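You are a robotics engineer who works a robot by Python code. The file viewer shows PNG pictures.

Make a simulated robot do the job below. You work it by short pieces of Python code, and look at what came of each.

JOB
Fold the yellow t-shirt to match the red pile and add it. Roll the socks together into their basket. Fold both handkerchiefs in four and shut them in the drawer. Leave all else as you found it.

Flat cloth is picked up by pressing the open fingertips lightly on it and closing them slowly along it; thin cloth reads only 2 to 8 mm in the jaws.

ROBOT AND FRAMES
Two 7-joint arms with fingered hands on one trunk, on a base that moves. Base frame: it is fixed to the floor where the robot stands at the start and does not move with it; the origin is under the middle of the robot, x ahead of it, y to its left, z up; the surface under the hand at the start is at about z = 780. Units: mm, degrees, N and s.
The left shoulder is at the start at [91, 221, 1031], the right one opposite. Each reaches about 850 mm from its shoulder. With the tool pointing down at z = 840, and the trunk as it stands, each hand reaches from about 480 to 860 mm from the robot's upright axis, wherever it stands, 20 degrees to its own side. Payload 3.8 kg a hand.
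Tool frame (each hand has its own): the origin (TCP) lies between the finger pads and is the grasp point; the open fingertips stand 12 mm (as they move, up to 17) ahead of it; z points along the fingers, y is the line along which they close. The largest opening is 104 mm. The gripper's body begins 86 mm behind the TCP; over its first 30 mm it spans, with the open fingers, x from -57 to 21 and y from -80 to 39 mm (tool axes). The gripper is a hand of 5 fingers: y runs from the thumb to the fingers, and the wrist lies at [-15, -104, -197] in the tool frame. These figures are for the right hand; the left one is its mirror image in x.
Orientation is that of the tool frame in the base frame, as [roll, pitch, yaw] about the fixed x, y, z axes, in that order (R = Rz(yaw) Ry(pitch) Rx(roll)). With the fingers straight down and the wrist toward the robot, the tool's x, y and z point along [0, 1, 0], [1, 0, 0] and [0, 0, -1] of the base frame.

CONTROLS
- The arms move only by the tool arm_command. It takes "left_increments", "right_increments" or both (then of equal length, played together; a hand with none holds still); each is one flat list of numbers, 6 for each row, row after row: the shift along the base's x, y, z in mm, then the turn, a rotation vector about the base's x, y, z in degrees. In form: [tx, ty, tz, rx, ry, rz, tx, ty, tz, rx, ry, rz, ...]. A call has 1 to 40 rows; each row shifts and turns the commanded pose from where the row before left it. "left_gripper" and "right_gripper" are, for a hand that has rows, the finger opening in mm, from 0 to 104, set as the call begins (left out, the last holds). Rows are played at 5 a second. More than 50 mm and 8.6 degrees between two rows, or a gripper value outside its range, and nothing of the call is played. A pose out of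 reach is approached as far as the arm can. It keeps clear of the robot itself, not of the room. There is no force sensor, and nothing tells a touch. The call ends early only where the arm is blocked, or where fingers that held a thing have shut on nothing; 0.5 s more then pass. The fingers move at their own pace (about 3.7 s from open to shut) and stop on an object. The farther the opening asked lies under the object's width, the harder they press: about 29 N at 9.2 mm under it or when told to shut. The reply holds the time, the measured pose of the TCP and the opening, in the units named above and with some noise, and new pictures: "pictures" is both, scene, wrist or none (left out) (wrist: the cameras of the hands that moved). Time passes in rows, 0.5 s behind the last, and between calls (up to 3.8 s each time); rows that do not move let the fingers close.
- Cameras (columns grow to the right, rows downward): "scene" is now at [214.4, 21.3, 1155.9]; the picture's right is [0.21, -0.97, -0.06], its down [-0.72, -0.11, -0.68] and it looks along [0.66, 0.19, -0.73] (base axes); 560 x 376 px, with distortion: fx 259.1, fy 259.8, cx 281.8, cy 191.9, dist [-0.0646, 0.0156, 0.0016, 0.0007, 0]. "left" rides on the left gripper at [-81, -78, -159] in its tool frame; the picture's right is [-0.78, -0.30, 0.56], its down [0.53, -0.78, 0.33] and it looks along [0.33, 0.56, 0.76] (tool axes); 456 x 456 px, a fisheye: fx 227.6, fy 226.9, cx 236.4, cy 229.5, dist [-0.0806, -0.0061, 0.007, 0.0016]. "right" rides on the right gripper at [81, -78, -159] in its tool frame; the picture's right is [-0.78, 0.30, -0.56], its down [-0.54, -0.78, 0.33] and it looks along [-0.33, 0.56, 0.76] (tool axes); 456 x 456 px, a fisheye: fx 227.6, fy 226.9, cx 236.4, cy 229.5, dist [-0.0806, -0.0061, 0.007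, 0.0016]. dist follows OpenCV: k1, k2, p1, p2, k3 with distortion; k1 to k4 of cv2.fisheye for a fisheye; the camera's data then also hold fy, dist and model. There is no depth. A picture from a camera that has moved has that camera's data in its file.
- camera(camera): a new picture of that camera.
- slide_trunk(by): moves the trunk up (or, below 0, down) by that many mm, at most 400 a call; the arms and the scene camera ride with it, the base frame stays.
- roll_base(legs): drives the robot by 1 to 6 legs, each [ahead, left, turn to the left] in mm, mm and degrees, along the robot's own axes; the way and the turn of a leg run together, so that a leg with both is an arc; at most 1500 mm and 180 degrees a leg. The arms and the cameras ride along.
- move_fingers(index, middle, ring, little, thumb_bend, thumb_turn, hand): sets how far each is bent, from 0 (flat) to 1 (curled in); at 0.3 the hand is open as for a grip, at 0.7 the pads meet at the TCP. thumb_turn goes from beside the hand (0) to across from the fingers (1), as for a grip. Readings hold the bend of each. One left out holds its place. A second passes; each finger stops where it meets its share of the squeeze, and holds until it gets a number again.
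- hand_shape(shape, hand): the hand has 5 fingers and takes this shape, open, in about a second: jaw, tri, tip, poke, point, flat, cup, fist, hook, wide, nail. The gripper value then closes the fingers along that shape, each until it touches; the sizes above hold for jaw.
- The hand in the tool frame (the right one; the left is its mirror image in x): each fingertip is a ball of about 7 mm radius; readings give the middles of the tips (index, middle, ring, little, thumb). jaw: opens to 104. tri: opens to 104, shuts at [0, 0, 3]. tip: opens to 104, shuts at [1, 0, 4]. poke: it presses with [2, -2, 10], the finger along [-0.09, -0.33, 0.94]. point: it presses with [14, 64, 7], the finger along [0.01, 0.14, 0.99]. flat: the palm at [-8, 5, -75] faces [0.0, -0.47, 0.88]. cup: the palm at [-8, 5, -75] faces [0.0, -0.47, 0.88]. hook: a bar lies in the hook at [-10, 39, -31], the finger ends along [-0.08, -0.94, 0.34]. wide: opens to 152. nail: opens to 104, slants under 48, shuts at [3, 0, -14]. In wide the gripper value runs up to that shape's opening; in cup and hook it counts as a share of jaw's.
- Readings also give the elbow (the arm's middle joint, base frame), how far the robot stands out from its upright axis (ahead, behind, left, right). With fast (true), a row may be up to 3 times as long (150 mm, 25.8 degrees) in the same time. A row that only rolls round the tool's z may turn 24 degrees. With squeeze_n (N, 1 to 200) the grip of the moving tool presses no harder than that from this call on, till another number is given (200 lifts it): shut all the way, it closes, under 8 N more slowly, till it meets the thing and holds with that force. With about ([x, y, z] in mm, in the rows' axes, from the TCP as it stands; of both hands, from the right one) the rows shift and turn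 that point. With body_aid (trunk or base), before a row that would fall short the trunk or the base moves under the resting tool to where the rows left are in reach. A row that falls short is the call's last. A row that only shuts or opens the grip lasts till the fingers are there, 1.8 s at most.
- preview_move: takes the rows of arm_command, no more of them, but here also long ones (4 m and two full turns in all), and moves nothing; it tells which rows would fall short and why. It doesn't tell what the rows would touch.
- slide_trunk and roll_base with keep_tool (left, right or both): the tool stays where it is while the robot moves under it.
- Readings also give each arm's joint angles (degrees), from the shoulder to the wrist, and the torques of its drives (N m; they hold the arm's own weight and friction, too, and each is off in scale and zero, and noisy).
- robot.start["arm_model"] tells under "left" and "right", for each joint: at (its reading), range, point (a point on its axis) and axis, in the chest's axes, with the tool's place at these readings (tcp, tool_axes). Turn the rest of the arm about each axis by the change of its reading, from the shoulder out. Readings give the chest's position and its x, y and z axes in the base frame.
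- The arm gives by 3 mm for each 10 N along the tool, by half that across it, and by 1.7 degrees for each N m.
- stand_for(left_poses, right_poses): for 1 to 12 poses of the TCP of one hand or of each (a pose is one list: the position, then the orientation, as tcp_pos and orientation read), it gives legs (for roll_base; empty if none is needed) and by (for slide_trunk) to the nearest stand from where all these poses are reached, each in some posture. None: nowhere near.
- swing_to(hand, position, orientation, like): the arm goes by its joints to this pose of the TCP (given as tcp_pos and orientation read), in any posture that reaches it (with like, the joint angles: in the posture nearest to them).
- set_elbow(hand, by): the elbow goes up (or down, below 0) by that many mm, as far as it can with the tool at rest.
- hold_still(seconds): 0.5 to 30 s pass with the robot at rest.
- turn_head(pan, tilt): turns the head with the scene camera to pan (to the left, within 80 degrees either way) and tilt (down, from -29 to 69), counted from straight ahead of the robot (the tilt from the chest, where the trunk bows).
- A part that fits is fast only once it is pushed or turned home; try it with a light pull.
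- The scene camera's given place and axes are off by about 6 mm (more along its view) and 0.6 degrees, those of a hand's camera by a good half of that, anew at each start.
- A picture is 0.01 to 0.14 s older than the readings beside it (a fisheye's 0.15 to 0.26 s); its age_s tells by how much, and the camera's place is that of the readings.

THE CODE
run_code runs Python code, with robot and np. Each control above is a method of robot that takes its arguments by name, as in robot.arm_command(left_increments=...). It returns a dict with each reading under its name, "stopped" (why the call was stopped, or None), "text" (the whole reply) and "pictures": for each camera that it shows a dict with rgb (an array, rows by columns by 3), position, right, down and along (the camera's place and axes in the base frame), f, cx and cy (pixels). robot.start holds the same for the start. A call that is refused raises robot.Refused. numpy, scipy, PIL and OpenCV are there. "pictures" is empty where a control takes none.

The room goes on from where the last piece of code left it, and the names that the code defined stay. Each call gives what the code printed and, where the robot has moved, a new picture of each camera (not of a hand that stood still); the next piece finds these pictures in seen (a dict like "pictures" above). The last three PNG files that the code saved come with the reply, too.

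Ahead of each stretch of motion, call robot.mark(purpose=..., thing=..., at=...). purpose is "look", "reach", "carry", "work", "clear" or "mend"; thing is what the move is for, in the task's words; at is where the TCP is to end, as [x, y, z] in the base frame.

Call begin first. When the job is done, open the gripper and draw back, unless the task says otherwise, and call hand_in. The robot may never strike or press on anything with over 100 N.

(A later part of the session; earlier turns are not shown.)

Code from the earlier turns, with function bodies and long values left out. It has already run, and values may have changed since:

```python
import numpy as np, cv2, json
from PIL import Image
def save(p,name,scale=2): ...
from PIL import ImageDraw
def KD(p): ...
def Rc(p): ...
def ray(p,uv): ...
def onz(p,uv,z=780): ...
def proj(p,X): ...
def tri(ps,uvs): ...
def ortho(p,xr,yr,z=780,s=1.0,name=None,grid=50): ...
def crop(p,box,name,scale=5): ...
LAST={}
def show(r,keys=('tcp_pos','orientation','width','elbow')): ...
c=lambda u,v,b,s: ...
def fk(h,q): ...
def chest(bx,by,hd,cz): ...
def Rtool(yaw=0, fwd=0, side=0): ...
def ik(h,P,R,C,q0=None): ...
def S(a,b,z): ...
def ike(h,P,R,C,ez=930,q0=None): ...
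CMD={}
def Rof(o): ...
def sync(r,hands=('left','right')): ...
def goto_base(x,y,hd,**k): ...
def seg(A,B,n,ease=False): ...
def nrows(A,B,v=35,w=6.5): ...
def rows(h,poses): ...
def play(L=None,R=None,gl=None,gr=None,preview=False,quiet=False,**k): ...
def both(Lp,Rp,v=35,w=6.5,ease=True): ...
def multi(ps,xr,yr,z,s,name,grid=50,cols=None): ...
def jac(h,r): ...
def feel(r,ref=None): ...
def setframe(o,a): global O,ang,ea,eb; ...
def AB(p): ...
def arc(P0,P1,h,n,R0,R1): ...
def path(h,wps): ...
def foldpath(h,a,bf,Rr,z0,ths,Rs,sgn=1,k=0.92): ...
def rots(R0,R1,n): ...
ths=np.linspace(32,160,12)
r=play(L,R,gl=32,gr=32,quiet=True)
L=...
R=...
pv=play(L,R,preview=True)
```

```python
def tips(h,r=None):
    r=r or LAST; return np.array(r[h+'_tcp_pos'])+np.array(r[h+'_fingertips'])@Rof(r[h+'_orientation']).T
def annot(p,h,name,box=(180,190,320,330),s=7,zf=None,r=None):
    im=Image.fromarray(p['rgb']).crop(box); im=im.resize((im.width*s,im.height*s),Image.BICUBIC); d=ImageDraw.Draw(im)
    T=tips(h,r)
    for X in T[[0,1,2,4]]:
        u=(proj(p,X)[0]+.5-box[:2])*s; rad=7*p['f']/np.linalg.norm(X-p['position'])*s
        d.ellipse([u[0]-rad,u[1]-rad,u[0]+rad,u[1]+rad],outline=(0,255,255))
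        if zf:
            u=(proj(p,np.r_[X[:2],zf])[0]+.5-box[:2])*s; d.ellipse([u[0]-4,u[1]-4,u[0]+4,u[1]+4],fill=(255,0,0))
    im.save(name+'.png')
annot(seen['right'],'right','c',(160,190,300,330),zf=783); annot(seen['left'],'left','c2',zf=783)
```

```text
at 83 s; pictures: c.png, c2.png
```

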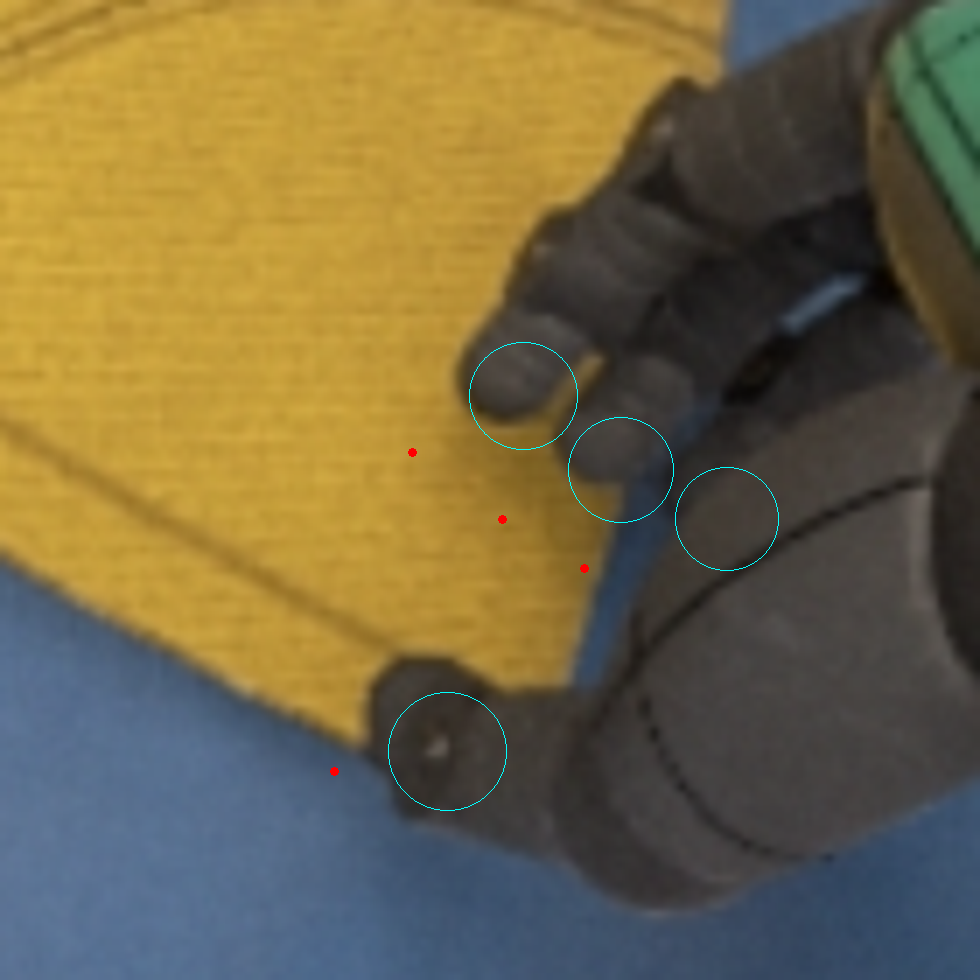

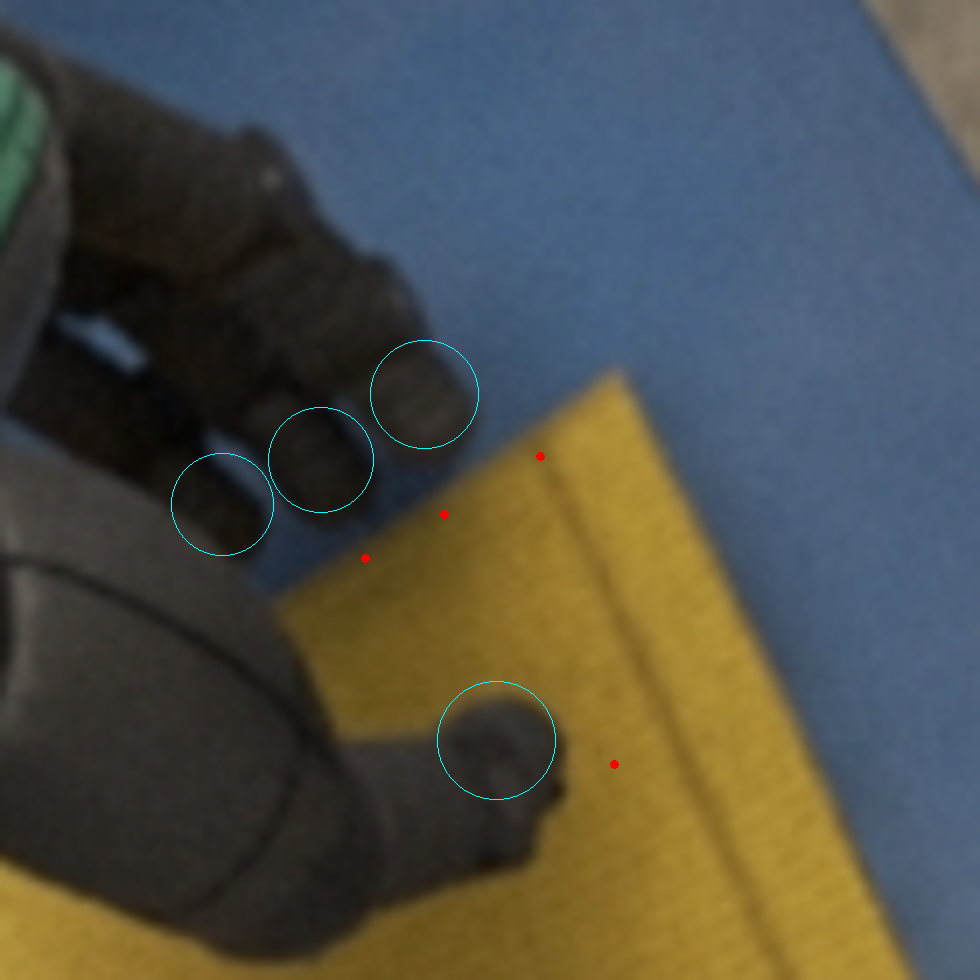

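```python
def fix(p,h):
    q=dict(p); dx,dy={'right':(-2.2,-4.2),'left':(0.4,1.7)}[h]; q['cx']=p['cx']+dx; q['cy']=p['cy']+dy; return q
def fz(h,r,ref):
    J=jac(h,r)[:,:3]; dt=np.array(r[h+'_joint torques'])-ref[h+'_joint torques']; W=np.array([1,1,1,1,3,3,3.])
    return float(-np.linalg.lstsq(J*W[:,None],dt*W,rcond=None)[0][2])
r=robot.set_elbow(hand='left',by=35); show(r)
L=path('left',[((648,-588,803),Rtool(-85,1),2)]); R=path('right',[((997,-628,803),Rtool(66,1),2)])
ref=play(L,R,quiet=True)
L=path('left',[((648,-588,792),Rtool(-85,1),2)]); R=path('right',[((997,-628,793),Rtool(66,1),2)])
r=play(L,R,quiet=True); feel(r,ref)
```

```text
t 83.4 stopped: None
  left [649.4, -586.8, 817.3] [178.7, 0.0, 4.7] 31.9 [572.9, -173.0, 914.9]
  right [995.2, -632.1, 815.8] [179.2, 0.2, 156.2] 33.9 [640.1, -788.9, 1006.1]
  base [298.1, -482.8, 2.5] chest [327.0, -479.6, 1102.9] [-179.0, 278.0]
left cmd [ 648. -588.  792.] err [0.3 0.6 2.6] w 32.5 tipz [  4.6   4.3   1.2 -11.8   3. ] tau [7.0, -1.58, 4.0, 2.28, -0.03, 0.17, 0.01] F~[0.2 1.2 5.8]
right cmd [ 997. -628.  793.] err [-0.2  0.1  5.2] w 33.9 tipz [  3.5   3.3   0.3 -11.7   2.5] tau [10.94, 1.36, 0.95, 2.97, -0.12, 0.14, -0.05] F~[-0.3 -1.5 10.6]
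at 86 s; pictures: scene, right, left
```

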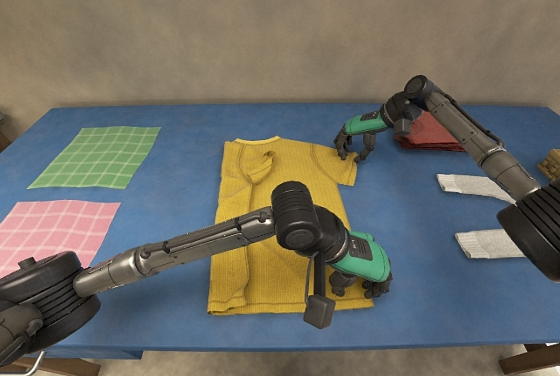

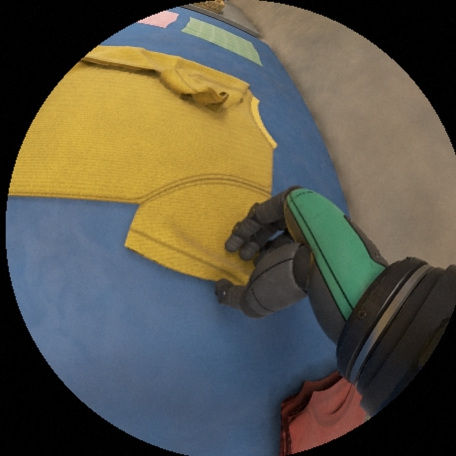

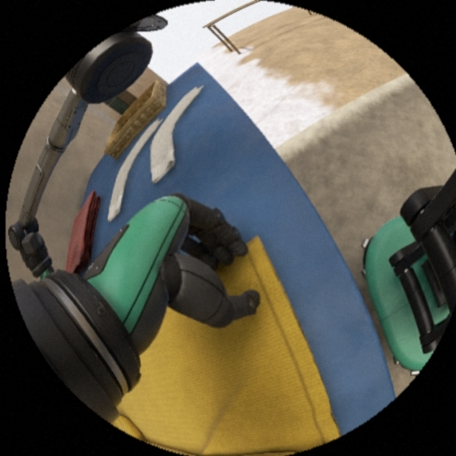

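```python
robot.mark(purpose='work',thing='yellow t-shirt, fold the right side in',at=S(365,30,805).tolist())
L=path('left',[((648,-588,792),Rtool(-85,1),1)]*8); R=path('right',[((997,-628,795.5),Rtool(66,1),1)]*8)
r=play(L,R,gl=0,gr=0,quiet=True); feel(r,ref); print(r['left_fingertips'],r['right_fingertips'])
L=path('left',[((648,-586,815),Rtool(-85,1),2)]); R=path('right',[((996,-622,830),Rtool(66,1),2)])
r=play(L,R,quiet=True,pictures='both')
annot(fix(r['pictures']['right'],'right'),'right','c',(110,170,300,330),s=5); annot(fix(r['pictures']['left'],'left'),'left','c2',s=5)
multi([r['pictures']['scene']],(560,1160),(-720,-250),783,1.6,'m')
```

```text
left cmd [ 648. -588.  792.] err [ 1.  -0.1  2.8] w 0.0 tipz [  3.5   3.1   0.1 -12.2   3.4] tau [6.69, -0.77, 4.38, 2.01, -0.15, 0.06, -0.08] F~[-0.4  0.4  6.1]
right cmd [ 997.  -628.   795.5] err [0.6 0.6 2.4] w 4.9 tipz [  4.    2.8   0.3 -12.3  -0.9] tau [13.45, 1.54, 2.0, 3.09, -0.02, -0.28, -0.02] F~[ 2.1 -0.   5.9]
[[-7.8, 3.5, 3.5], [12.6, 3.1, 3.1], [28.8, 0.3, 0.1], [41.7, 2.5, -12.2], [1.0, -6.1, 3.4]] [[15.3, 9.9, 4.0], [-9.6, 6.7, 2.8], [-26.4, 3.9, 0.3], [-43.1, 7.4, -12.3], [4.2, 0.1, -0.9]]
at 90 s; pictures: scene, right, left, c.png, c2.png, m.png
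```

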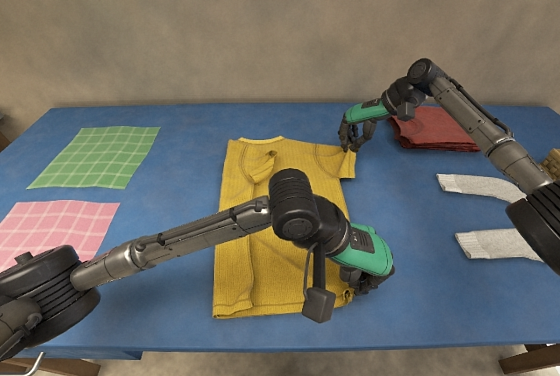

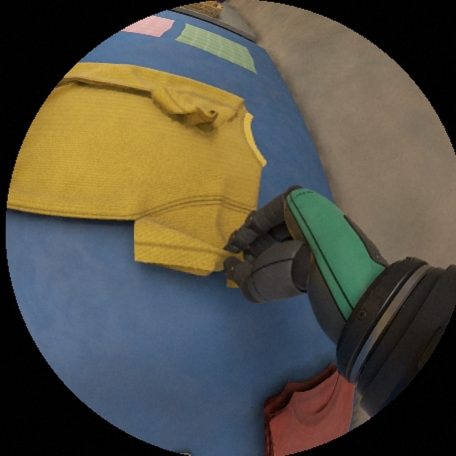

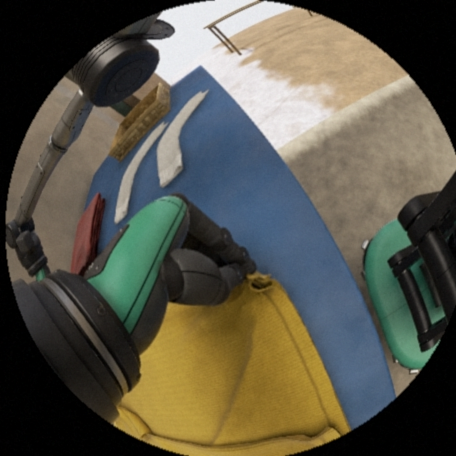

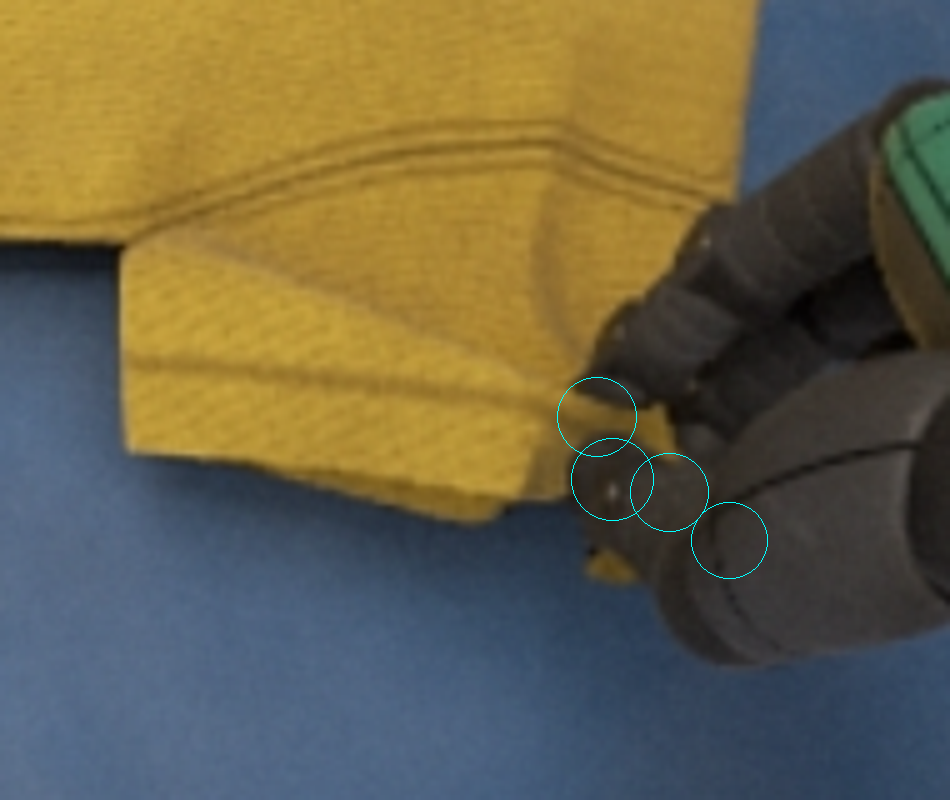

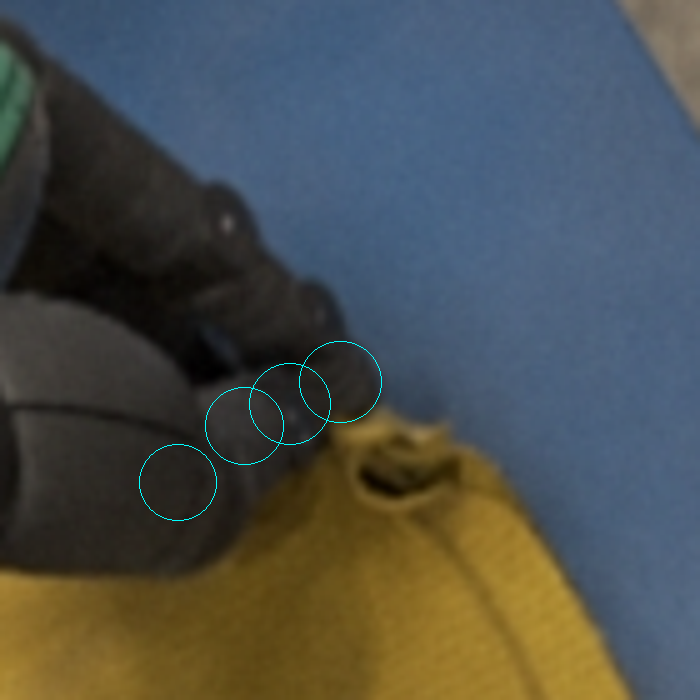

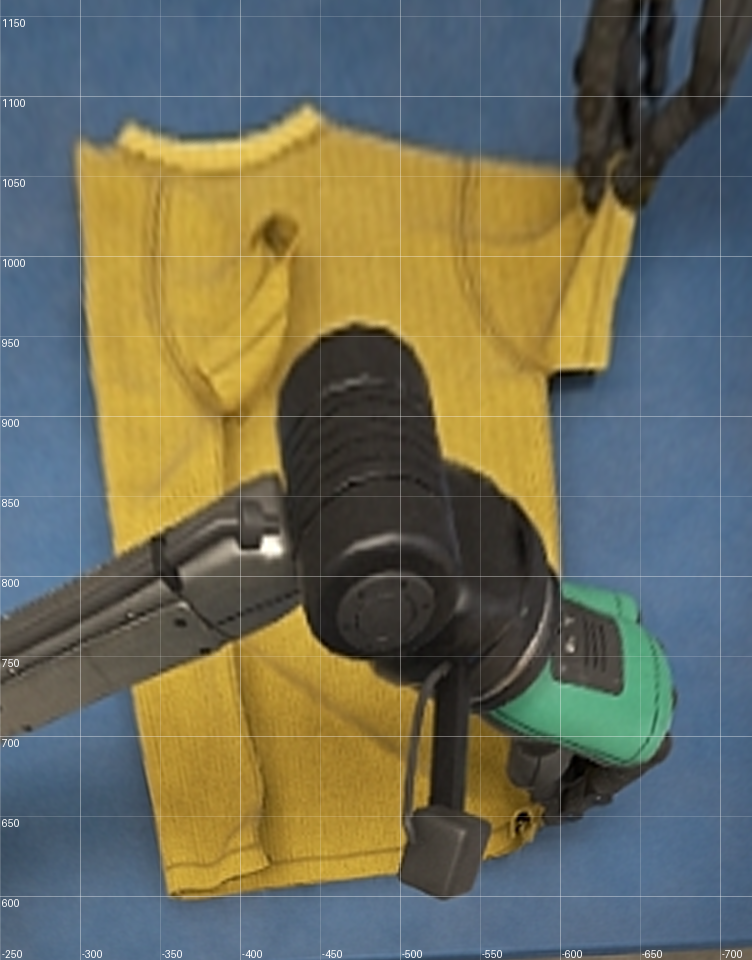

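```python
setframe([611,-444],7.0)
ths=np.linspace(28,158,12)
R=foldpath('right',360,97,122,796,ths,rots(CMD['right'][1],Rtool(72,-5),12),sgn=-1)
L=foldpath('left',22,97,45,797,np.linspace(35,130,12),rots(CMD['left'][1],Rtool(-83,18),12),sgn=-1,k=1)
R+=seg(R[-1],(S(360,8,818),Rtool(72,-5)),3); L+=seg(L[-1],(S(22,-62,804),Rtool(-83,18)),3)
pv=play(L,R,preview=True)
if 'every row' in pv['text']:
    r=play(L,R,pictures='both')
    multi([r['pictures']['scene'],fix(r['pictures']['right'],'right')],(560,1160),(-720,-250),786,1.4,'m')
    annot(fix(r['pictures']['left'],'left'),'left','c2',(180,190,360,370),s=5)
```

```text
every row is in reach
left fingertips at the last pose, as now bent (base frame): [[635.0, -507.0, 800.0], [656.0, -506.0, 800.0], [669.0, -499.0, 803.0], [683.0, -495.0, 815.0], [643.0, -505.0, 804.0]]
right fingertips at the last pose, as now bent (base frame): [[967.0, -379.0, 810.0], [981.0, -390.0, 813.0], [994.0, -397.0, 816.0], [1010.0, -400.0, 828.0], [967.0, -391.0, 817.0]]
t 93.7 stopped: None
  left [641.3, -501.4, 803.1] [161.8, 0.1, 6.7] 0.0 [473.2, -58.0, 914.0]
  right [965.7, -392.5, 815.7] [-175.0, 0.1, 162.0] 2.9 [648.9, -602.0, 1057.9]
  base [298.1, -482.8, 2.5] chest [326.3, -479.5, 1103.7] [-179.0, 278.0]
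at 94 s; pictures: scene, right, left, m.png, c2.png
```

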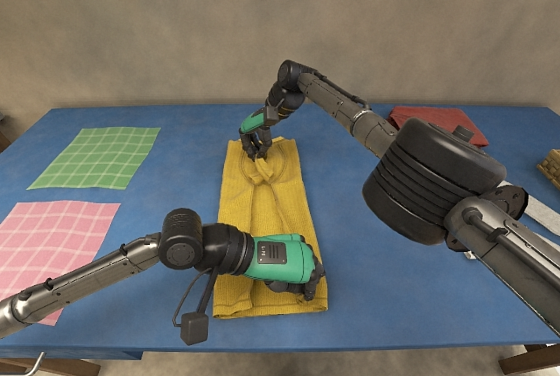

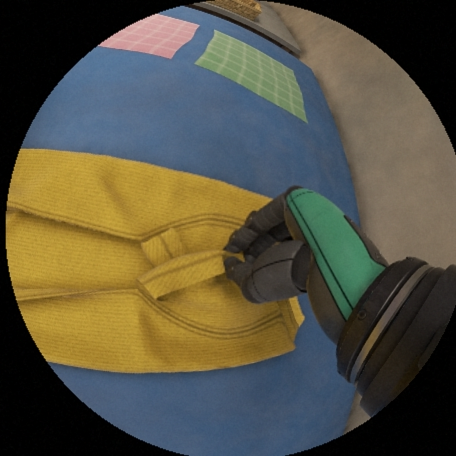

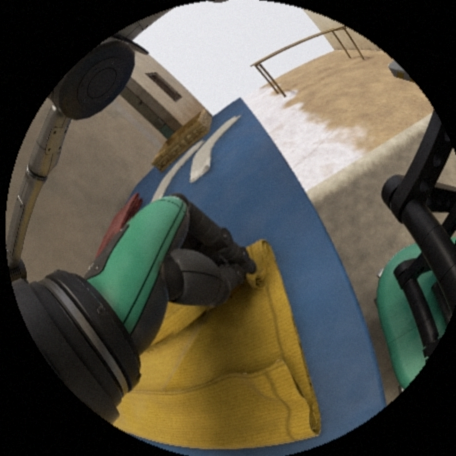

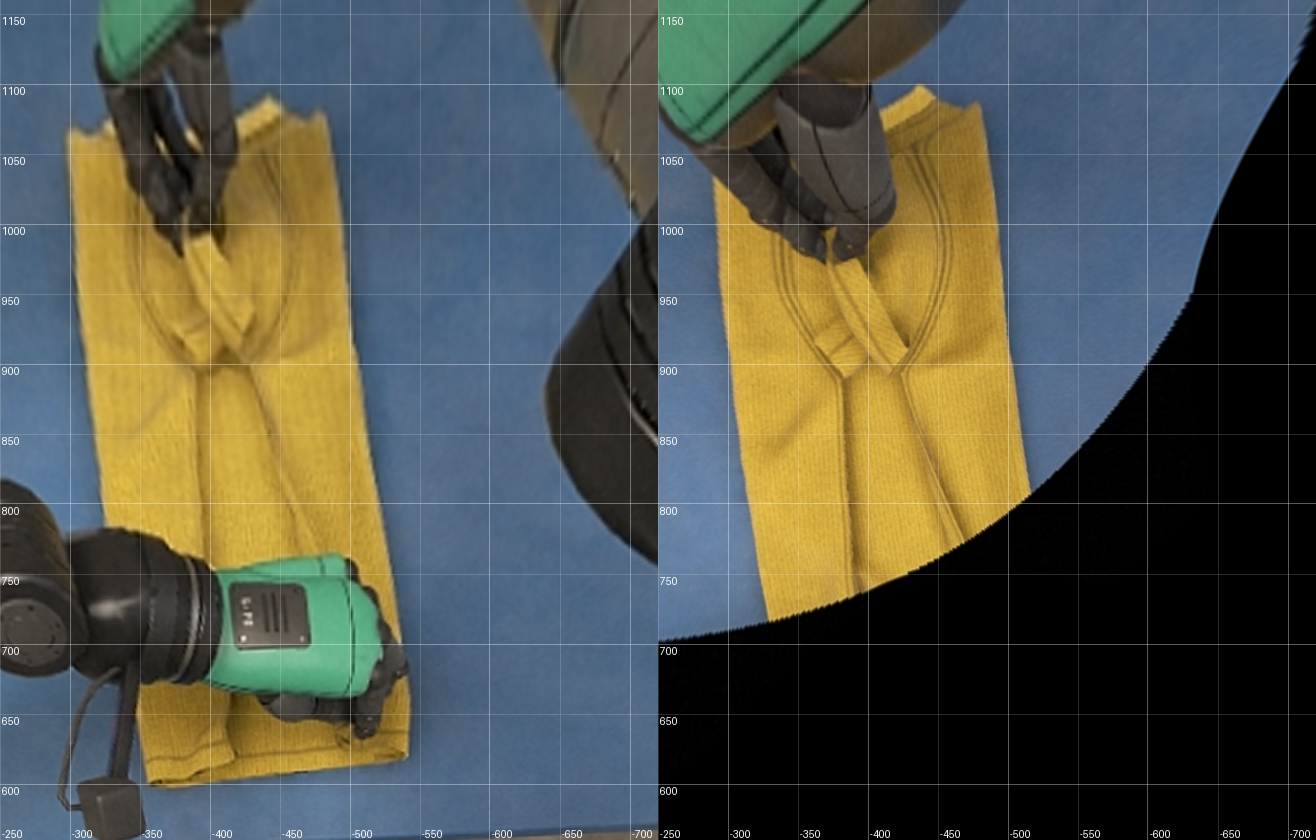

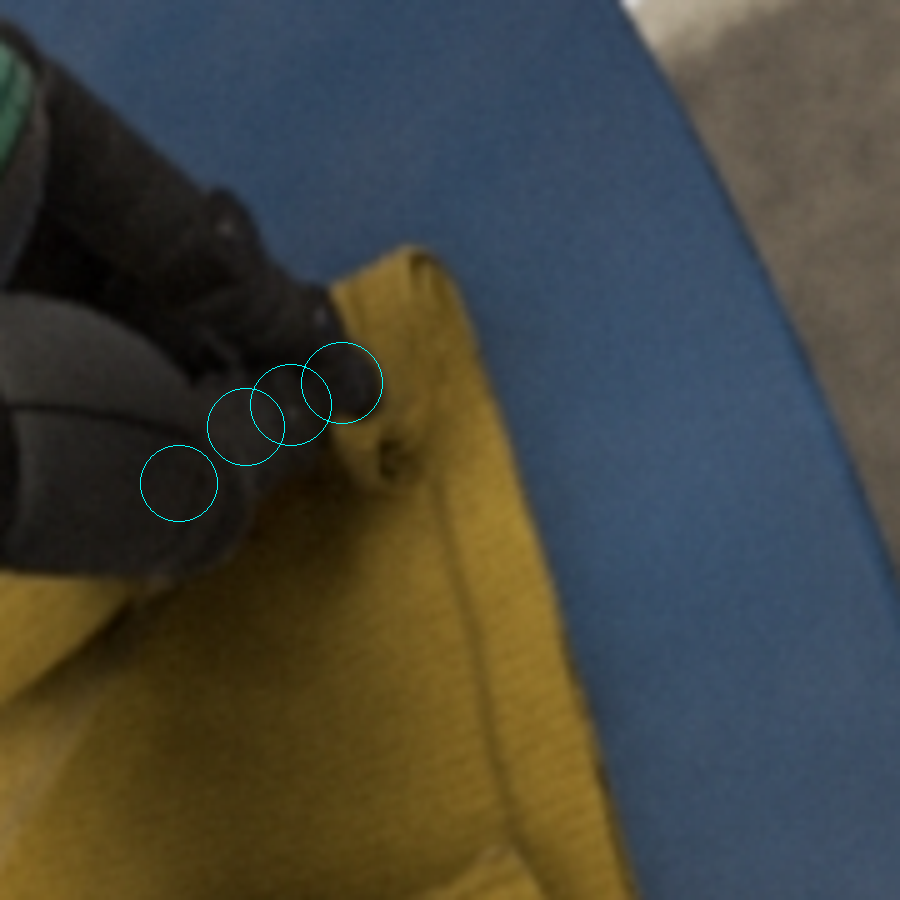

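```python
robot.mark(purpose='clear',thing='yellow t-shirt, right side',at=S(400,-40,860).tolist())
L=path('left',[(S(22,-60,806),Rtool(-83,12),2),(S(22,-50,808),Rtool(-83,4),3),(S(22,-36,816),Rtool(-83,0),2),(S(50,-10,860),Rtool(-78,0),2)])
R=path('right',[(S(360,10,816),Rtool(72,-5),2),(S(360,20,816),Rtool(70,-2),3),(S(358,30,826),Rtool(68,0),2),(S(365,20,865),Rtool(62,0),2)])
r=play(L,R,gl=34,gr=34,quiet=True)
robot.mark(purpose='reach',thing='yellow t-shirt, shoulders',at=S(430,-75,840).tolist())
L=path('left',[(S(200,110,880),Rtool(-50,0),6),(S(410,80,850),Rtool(-20,1),7)])
R=path('right',[(S(390,-60,880),Rtool(45,0),6),(S(410,-80,850),Rtool(33,1),7)])
pv=play(L,R,preview=True)
if 'every row' in pv['text']:
    r=play(L,R,pictures='both')
    multi([r['pictures']['scene'],fix(r['pictures']['left'],'left'),fix(r['pictures']['right'],'right')],(560,1160),(-600,-250),788,1.4,'m')
```

```text
every row is in reach
left fingertips at the last pose, as now bent (base frame): [[1030.0, -328.0, 845.0], [1035.0, -312.0, 845.0], [1042.0, -297.0, 849.0], [1049.0, -283.0, 861.0], [986.0, -305.0, 845.0]]
right fingertips at the last pose, as now bent (base frame): [[1045.0, -456.0, 846.0], [1053.0, -471.0, 846.0], [1062.0, -485.0, 850.0], [1072.0, -497.0, 863.0], [1006.0, -489.0, 846.0]]
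t 99.6 stopped: None
  left [1009.0, -313.6, 848.7] [179.0, 0.0, 70.1] 32.8 [607.8, -148.8, 991.1]
  right [1027.1, -475.1, 849.6] [179.0, 0.3, 123.1] 35.1 [666.1, -721.1, 1061.1]
  base [298.1, -482.8, 2.5] chest [326.6, -479.1, 1103.3] [-179.0, 278.0]
at 100 s; pictures: scene, right, left, m.png
```

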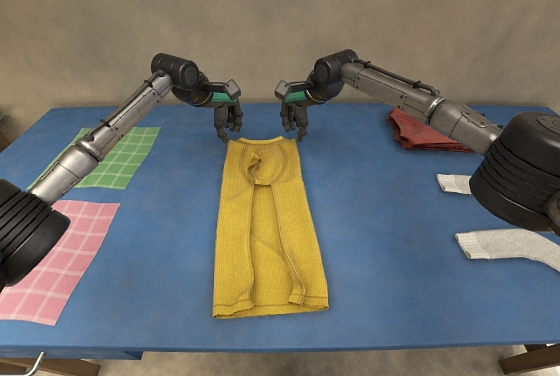

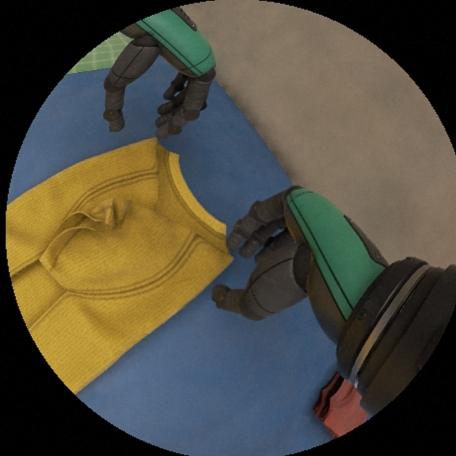

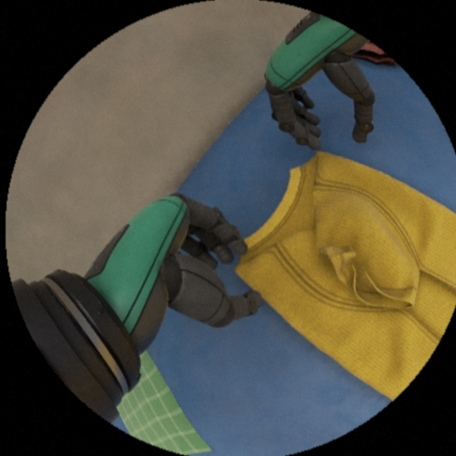

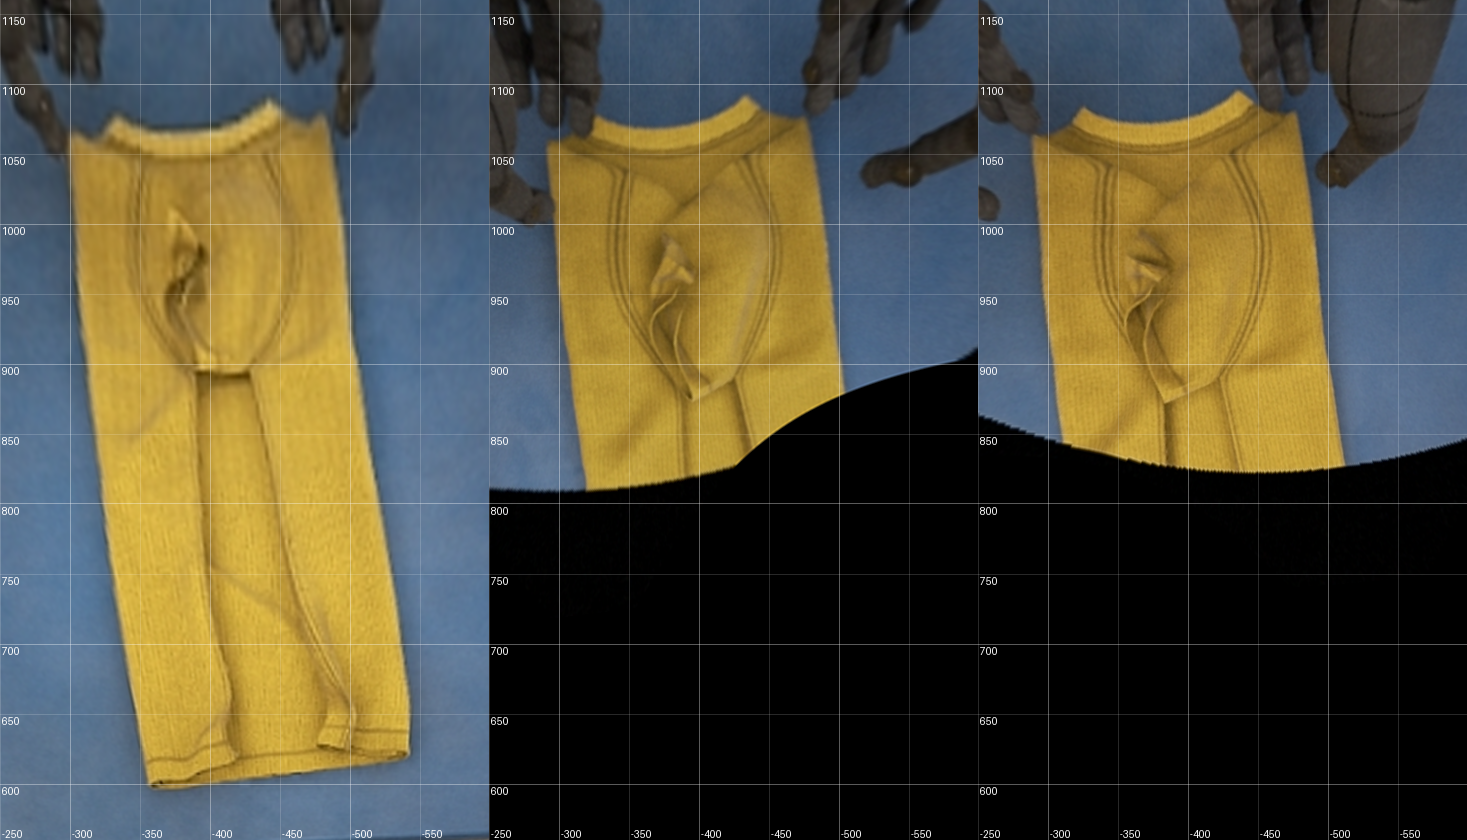

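```python
robot.mark(purpose='reach',thing='yellow t-shirt, shoulder corners',at=[1040,-457,798])
QL,QR=Rtool(-20,1),Rtool(32,1)
L=path('left',[((1026,-315,812),QL,3)]); R=path('right',[((1039,-457,814),QR,3)])
pv=play(L+[(np.array([1026,-315,794]),QL)],R+[(np.array([1039,-457,796]),QR)],preview=True)
if 'every row' in pv['text']:
    ref=play(L,R,quiet=True)
    r=play(path('left',[((1026,-315,794),QL,3)]),path('right',[((1039,-457,798),QR,3)]),quiet=True,pictures='wrist'); feel(r,ref)
    annot(fix(r['pictures']['right'],'right'),'right','c',(140,190,300,330),s=5); annot(fix(r['pictures']['left'],'left'),'left','c2',(180,190,340,330),s=5)
```

```text
every row is in reach
left fingertips at the last pose, as now bent (base frame): [[1047.0, -328.0, 789.0], [1053.0, -312.0, 789.0], [1059.0, -297.0, 793.0], [1067.0, -283.0, 805.0], [1003.0, -306.0, 789.0]]
right fingertips at the last pose, as now bent (base frame): [[1056.0, -440.0, 792.0], [1064.0, -455.0, 792.0], [1073.0, -469.0, 796.0], [1083.0, -481.0, 809.0], [1017.0, -472.0, 792.0]]
left cmd [1026. -315.  794.] err [0.4 0.3 1.1] w 33.1 tipz [  3.7   3.2  -0.1 -11.5   3.4] tau [12.73, -0.14, 3.8, 2.92, -0.02, 0.33, 0.0] F~[0.4 0.2 2.8]
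right cmd [1039. -457.  798.] err [-1.6 -1.2  1.9] w 35.4 tipz [  3.9   3.8   0.2 -12.8   2.6] tau [15.32, -0.39, 2.57, 1.8, -0.06, 0.5, -0.02] F~[ 0.7 -0.4  3. ]
at 102 s; pictures: scene, right, left, c.png, c2.png
```

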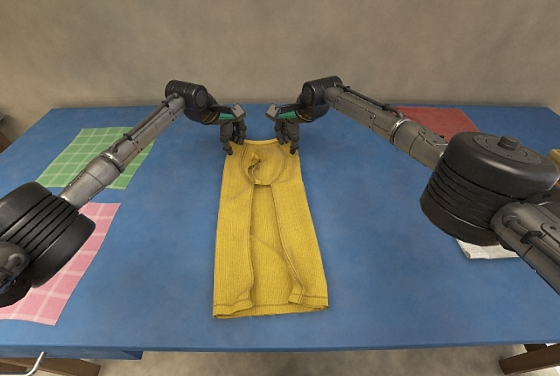

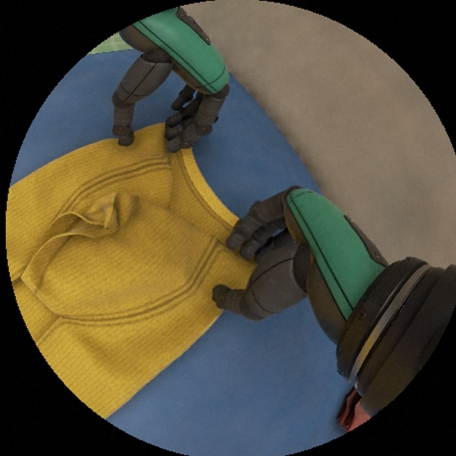

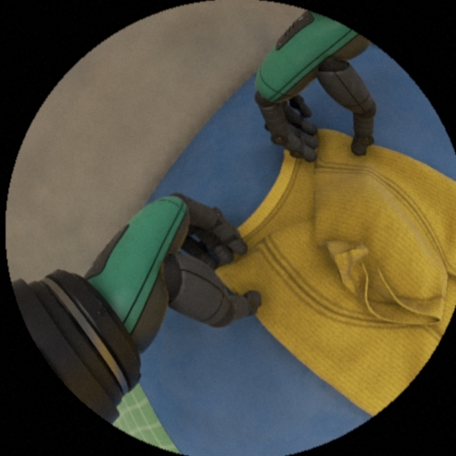

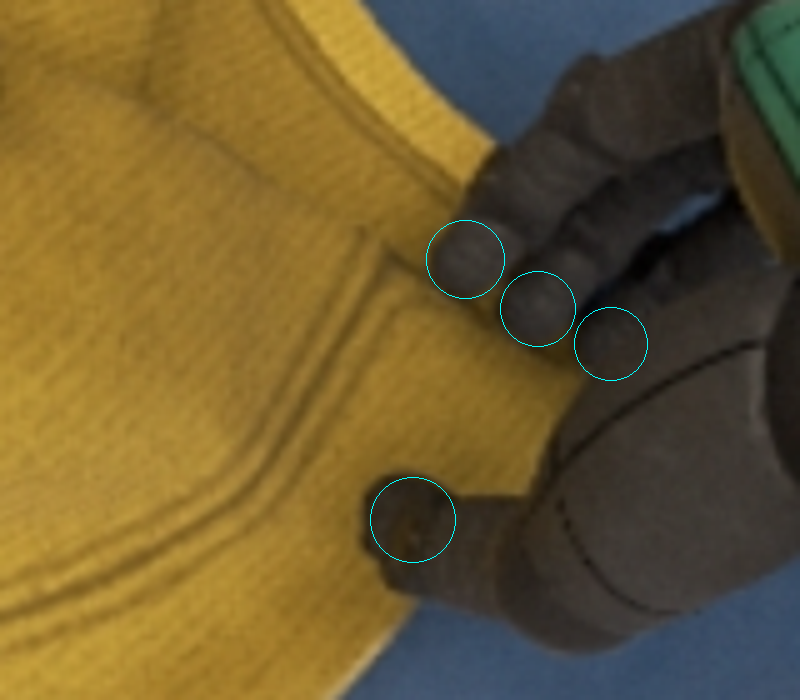

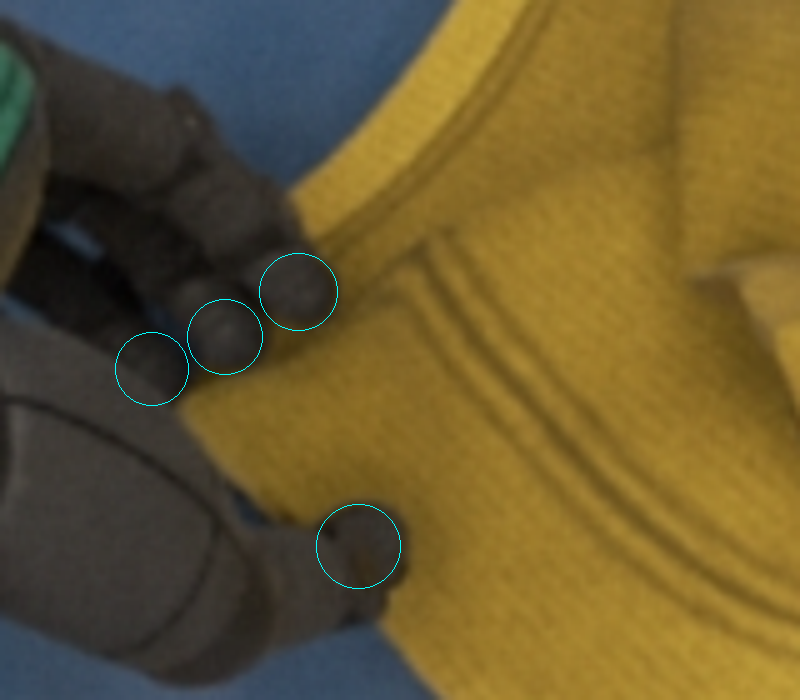

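```python
robot.mark(purpose='work',thing='yellow t-shirt, fold in half',at=[680,-430,815])
QL,QR=Rtool(-20,0),Rtool(32,0)
r=play(path('left',[((1026,-315,791),QL,1)]),path('right',[((1039,-457,795),QR,1)]),quiet=True); feel(r,ref)
r=play([CMD['left']]*7,[CMD['right']]*7,gl=0,gr=0,quiet=True); feel(r,ref); print(r['left_fingertips'],r['right_fingertips'])
r=play(path('left',[((1016,-316,835),QL,3)]),path('right',[((1029,-458,839),QR,3)]),quiet=True,pictures='both')
annot(fix(r['pictures']['right'],'right'),'right','c',(60,110,300,360),s=4); annot(fix(r['pictures']['left'],'left'),'left','c2',(180,110,420,360),s=4)
multi([r['pictures']['scene']],(560,1160),(-600,-250),786,1.6,'m')
```

```text
left cmd [1026. -315.  791.] err [-0.4  0.   3.3] w 33.6 tipz [  3.7   3.2  -0.1 -11.5   2.6] tau [11.27, -0.42, 2.56, 1.89, -0.14, 0.14, -0.03] F~[-0.4  0.5  5.9]
right cmd [1039. -457.  795.] err [-1.9 -1.5  4.3] w 34.8 tipz [  3.5   3.8   0.2 -12.8   2.9] tau [12.58, -0.47, 1.42, 1.01, -0.15, -0.04, -0.06] F~[ 1.2 -0.2  7.1]
left cmd [1026. -315.  791.] err [-0.4 -0.1  3. ] w 0.0 tipz [  3.7   3.7   0.1 -12.2   2.4] tau [11.55, 0.18, 3.42, 2.23, -0.14, 0.28, -0.03] F~[-0.5  0.   4.9]
right cmd [1039. -457.  795.] err [-1.3 -0.9  4.3] w 0.0 tipz [  3.8   5.6  -0.3 -11.1   2.4] tau [13.12, 0.58, 1.34, 0.7, -0.31, 0.14, -0.1] F~[0.  0.6 6.8]
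[[-7.3, 1.9, 3.7], [11.6, 0.1, 3.7], [26.0, 0.2, 0.1], [40.8, 2.4, -12.2], [-0.8, -10.4, 2.4]] [[6.0, 1.2, 3.8], [-9.2, 1.6, 5.6], [-28.5, -0.1, -0.3], [-43.1, 1.4, -11.1], [-0.6, -13.0, 2.4]]
at 107 s; pictures: scene, right, left, c.png, c2.png, m.png
```

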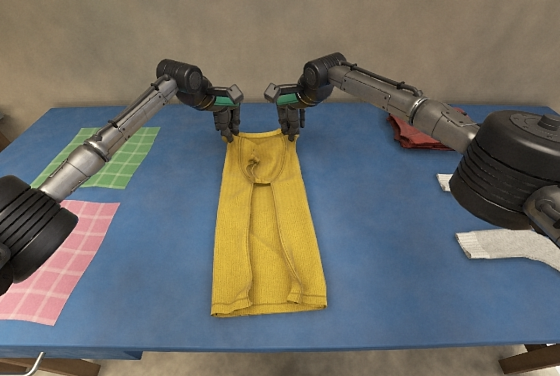

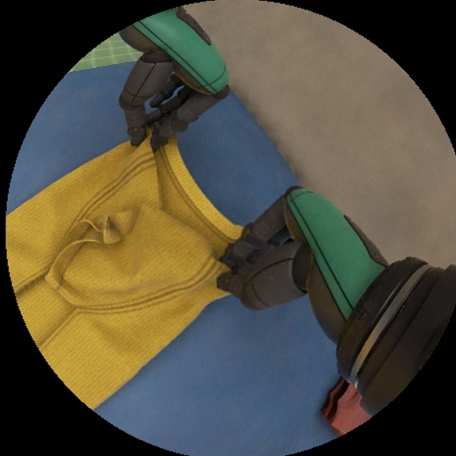

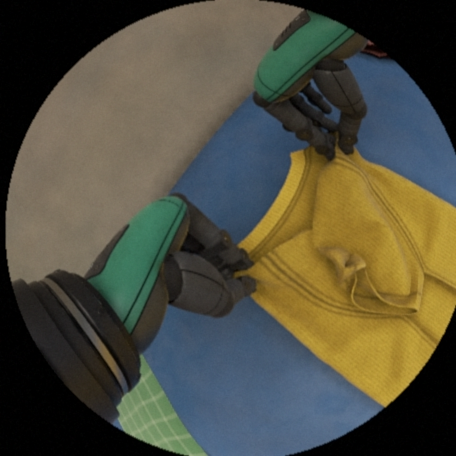

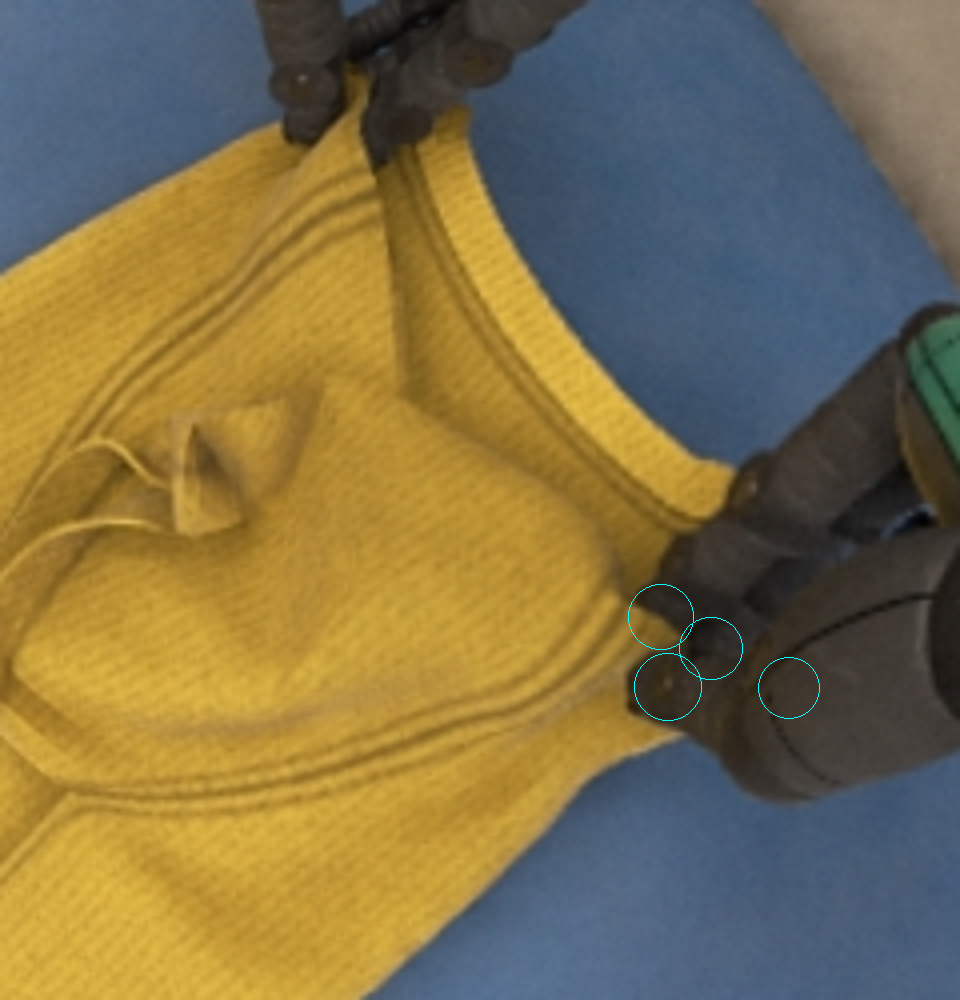

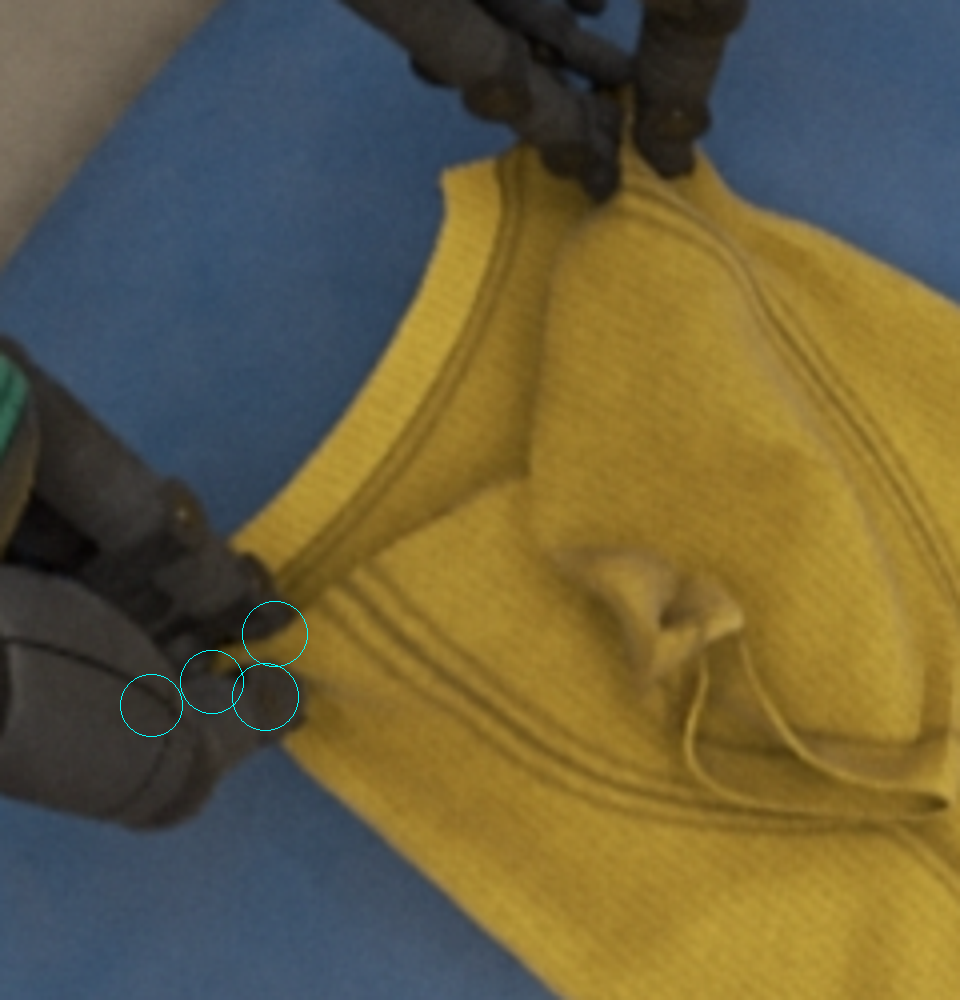

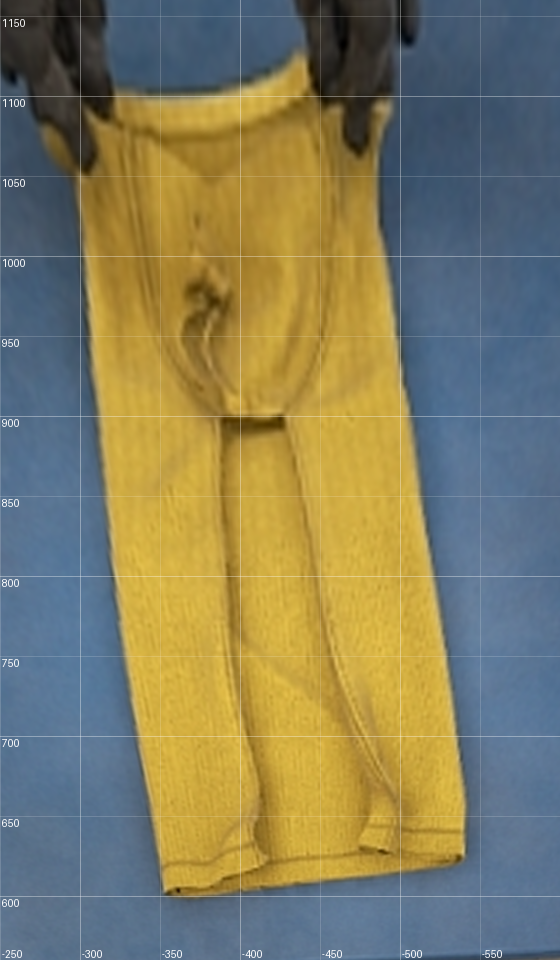

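```python
setframe([611,-440],7.3)
def half(b,Q0,Q1):
    out=[]; ths=np.linspace(24,164,15); Rs=rots(Q0,Q1,15)
    for th,Q in zip(ths,Rs):
        t=np.radians(th); f=1-0.09*abs(np.sin(2*t)); Rr=np.interp(th,[0,90,180],[188,178,160])
        out.append((S(226+Rr*f*np.cos(t),b,799+Rr*f*np.sin(t)),Q))
    return out+seg(out[-1],(S(68,b,813),Q1),3)
L=half(72,CMD['left'][1],Rtool(-20,15)); R=half(-72,CMD['right'][1],Rtool(34,15))
pv=play(L,R,preview=True)
for i in(9,13,17):
    for h,PP in(('left',L),('right',R)):
        q,e,pts=ik(h,PP[i][0],PP[i][1],(np.array(LAST['chest position']),np.array(LAST['chest axes']).T),LAST[h+'_joint angles']); print(i,h,q.round(),round(e,1),pts[3].round(),pts[5].round())
```

```text
left hand would fall short: row 12, 13, 14, 15, 17 (row 12: joint 4 at its end (1 is at the shoulder); short by 18.0 mm and 1.0 degrees; the last pose is in reach with the trunk moved by 50.0 mm; with body_aid the robot looks for a place from which the rows are in reach)
right hand would fall short: row 14, 15 (row 14: joint 4 at its end (1 is at the shoulder); short by 7.0 mm and 0.0 degrees; the last pose is in reach with the trunk moved by 50.0 mm; with body_aid the robot looks for a place from which the rows are in reach)
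left fingertips at the last pose, as now bent (base frame): [[671.0, -367.0, 808.0], [675.0, -349.0, 808.0], [679.0, -334.0, 811.0], [683.0, -319.0, 824.0], [661.0, -357.0, 806.0]]
right fingertips at the last pose, as now bent (base frame): [[685.0, -498.0, 809.0], [695.0, -511.0, 808.0], [703.0, -528.0, 813.0], [710.0, -541.0, 825.0], [677.0, -511.0, 806.0]]
9 left [ 56.  53. -37. 137.  49. -83.  41.] 0.0 [497. -28. 976.] [ 637. -287. 1123.]
9 right [ 94.  50. -77. 129.  55. -67.  53.] 0.0 [ 593. -895. 1075.] [ 673. -579. 1123.]
13 left [ 62.  64. -65. 141.  35. -64.  56.] 49.8 [ 470.    0. 1010.] [ 610. -297. 1031.]
13 right [ 57.  51. -62. 141.  29. -70.  50.] 15.6 [ 538. -903.  961.] [ 608. -589. 1032.]
17 left [  93.   65. -113.  141.   10.  -54.   82.] 48.9 [ 490.    2. 1060.] [ 579. -297.  957.]
17 right [ 55.  55. -75. 141.  14. -62.  58.] 16.1 [ 521. -917.  964.] [ 585. -594.  971.]
at 107 s; pictures: scene
```

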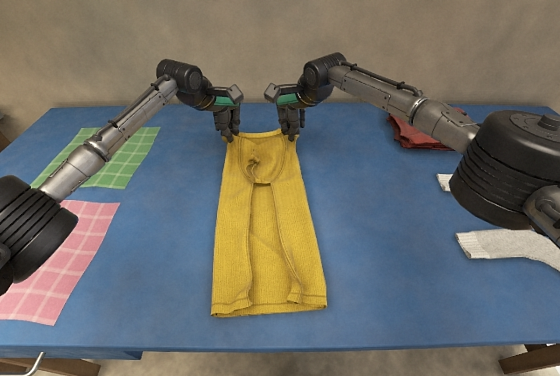

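```python
QL,QR=Rtool(-20,6),Rtool(33,6)
def two(wps,b=72):
    return path('left',[(S(a,b,z),ql,n) for a,z,ql,qr,n in wps]),path('right',[(S(a,-b,z+2),qr,n) for a,z,ql,qr,n in wps])
L,R=two([(385,868,Rtool(-20,2),Rtool(33,2),2),(345,915,Rtool(-20,4),Rtool(33,4),2),(290,955,QL,QR,3)])
r=play(L,R,quiet=True)
r=robot.roll_base(legs=[[-129.5,-11,0]]); show(r); sync(r); save(r['pictures']['scene'],'a')
print(AB(CMD['left'][0]),AB(CMD['right'][0]))
L,R=two([(120,915,Rtool(-20,10),Rtool(34,10),3),(88,870,Rtool(-20,14),Rtool(34,14),3),(72,835,Rtool(-20,16),Rtool(34,16),2),(68,815,Rtool(-20,16),Rtool(34,16),2)])
pv=play(L,R,preview=True)
```

```text
t 111.2 stopped: None
  left [760.1, -346.0, 954.2] [173.8, 0.1, 70.1] 0.0 [432.1, -86.8, 996.0]
  right [777.6, -491.3, 957.4] [174.1, 0.2, 123.0] 0.0 [508.0, -848.0, 1110.0]
  base [167.4, -494.6, 2.2] chest [196.9, -495.7, 1102.8] [-178.0, 278.0]
[159.8355346   74.29274446] [158.73119971 -72.0531487 ]
every row is in reach
left fingertips at the last pose, as now bent (base frame): [[672.0, -368.0, 811.0], [675.0, -350.0, 810.0], [680.0, -334.0, 814.0], [683.0, -320.0, 826.0], [661.0, -357.0, 809.0]]
right fingertips at the last pose, as now bent (base frame): [[687.0, -496.0, 813.0], [698.0, -509.0, 812.0], [704.0, -526.0, 816.0], [711.0, -539.0, 828.0], [680.0, -510.0, 811.0]]
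at 111 s; pictures: scene, right, left, a.png
```

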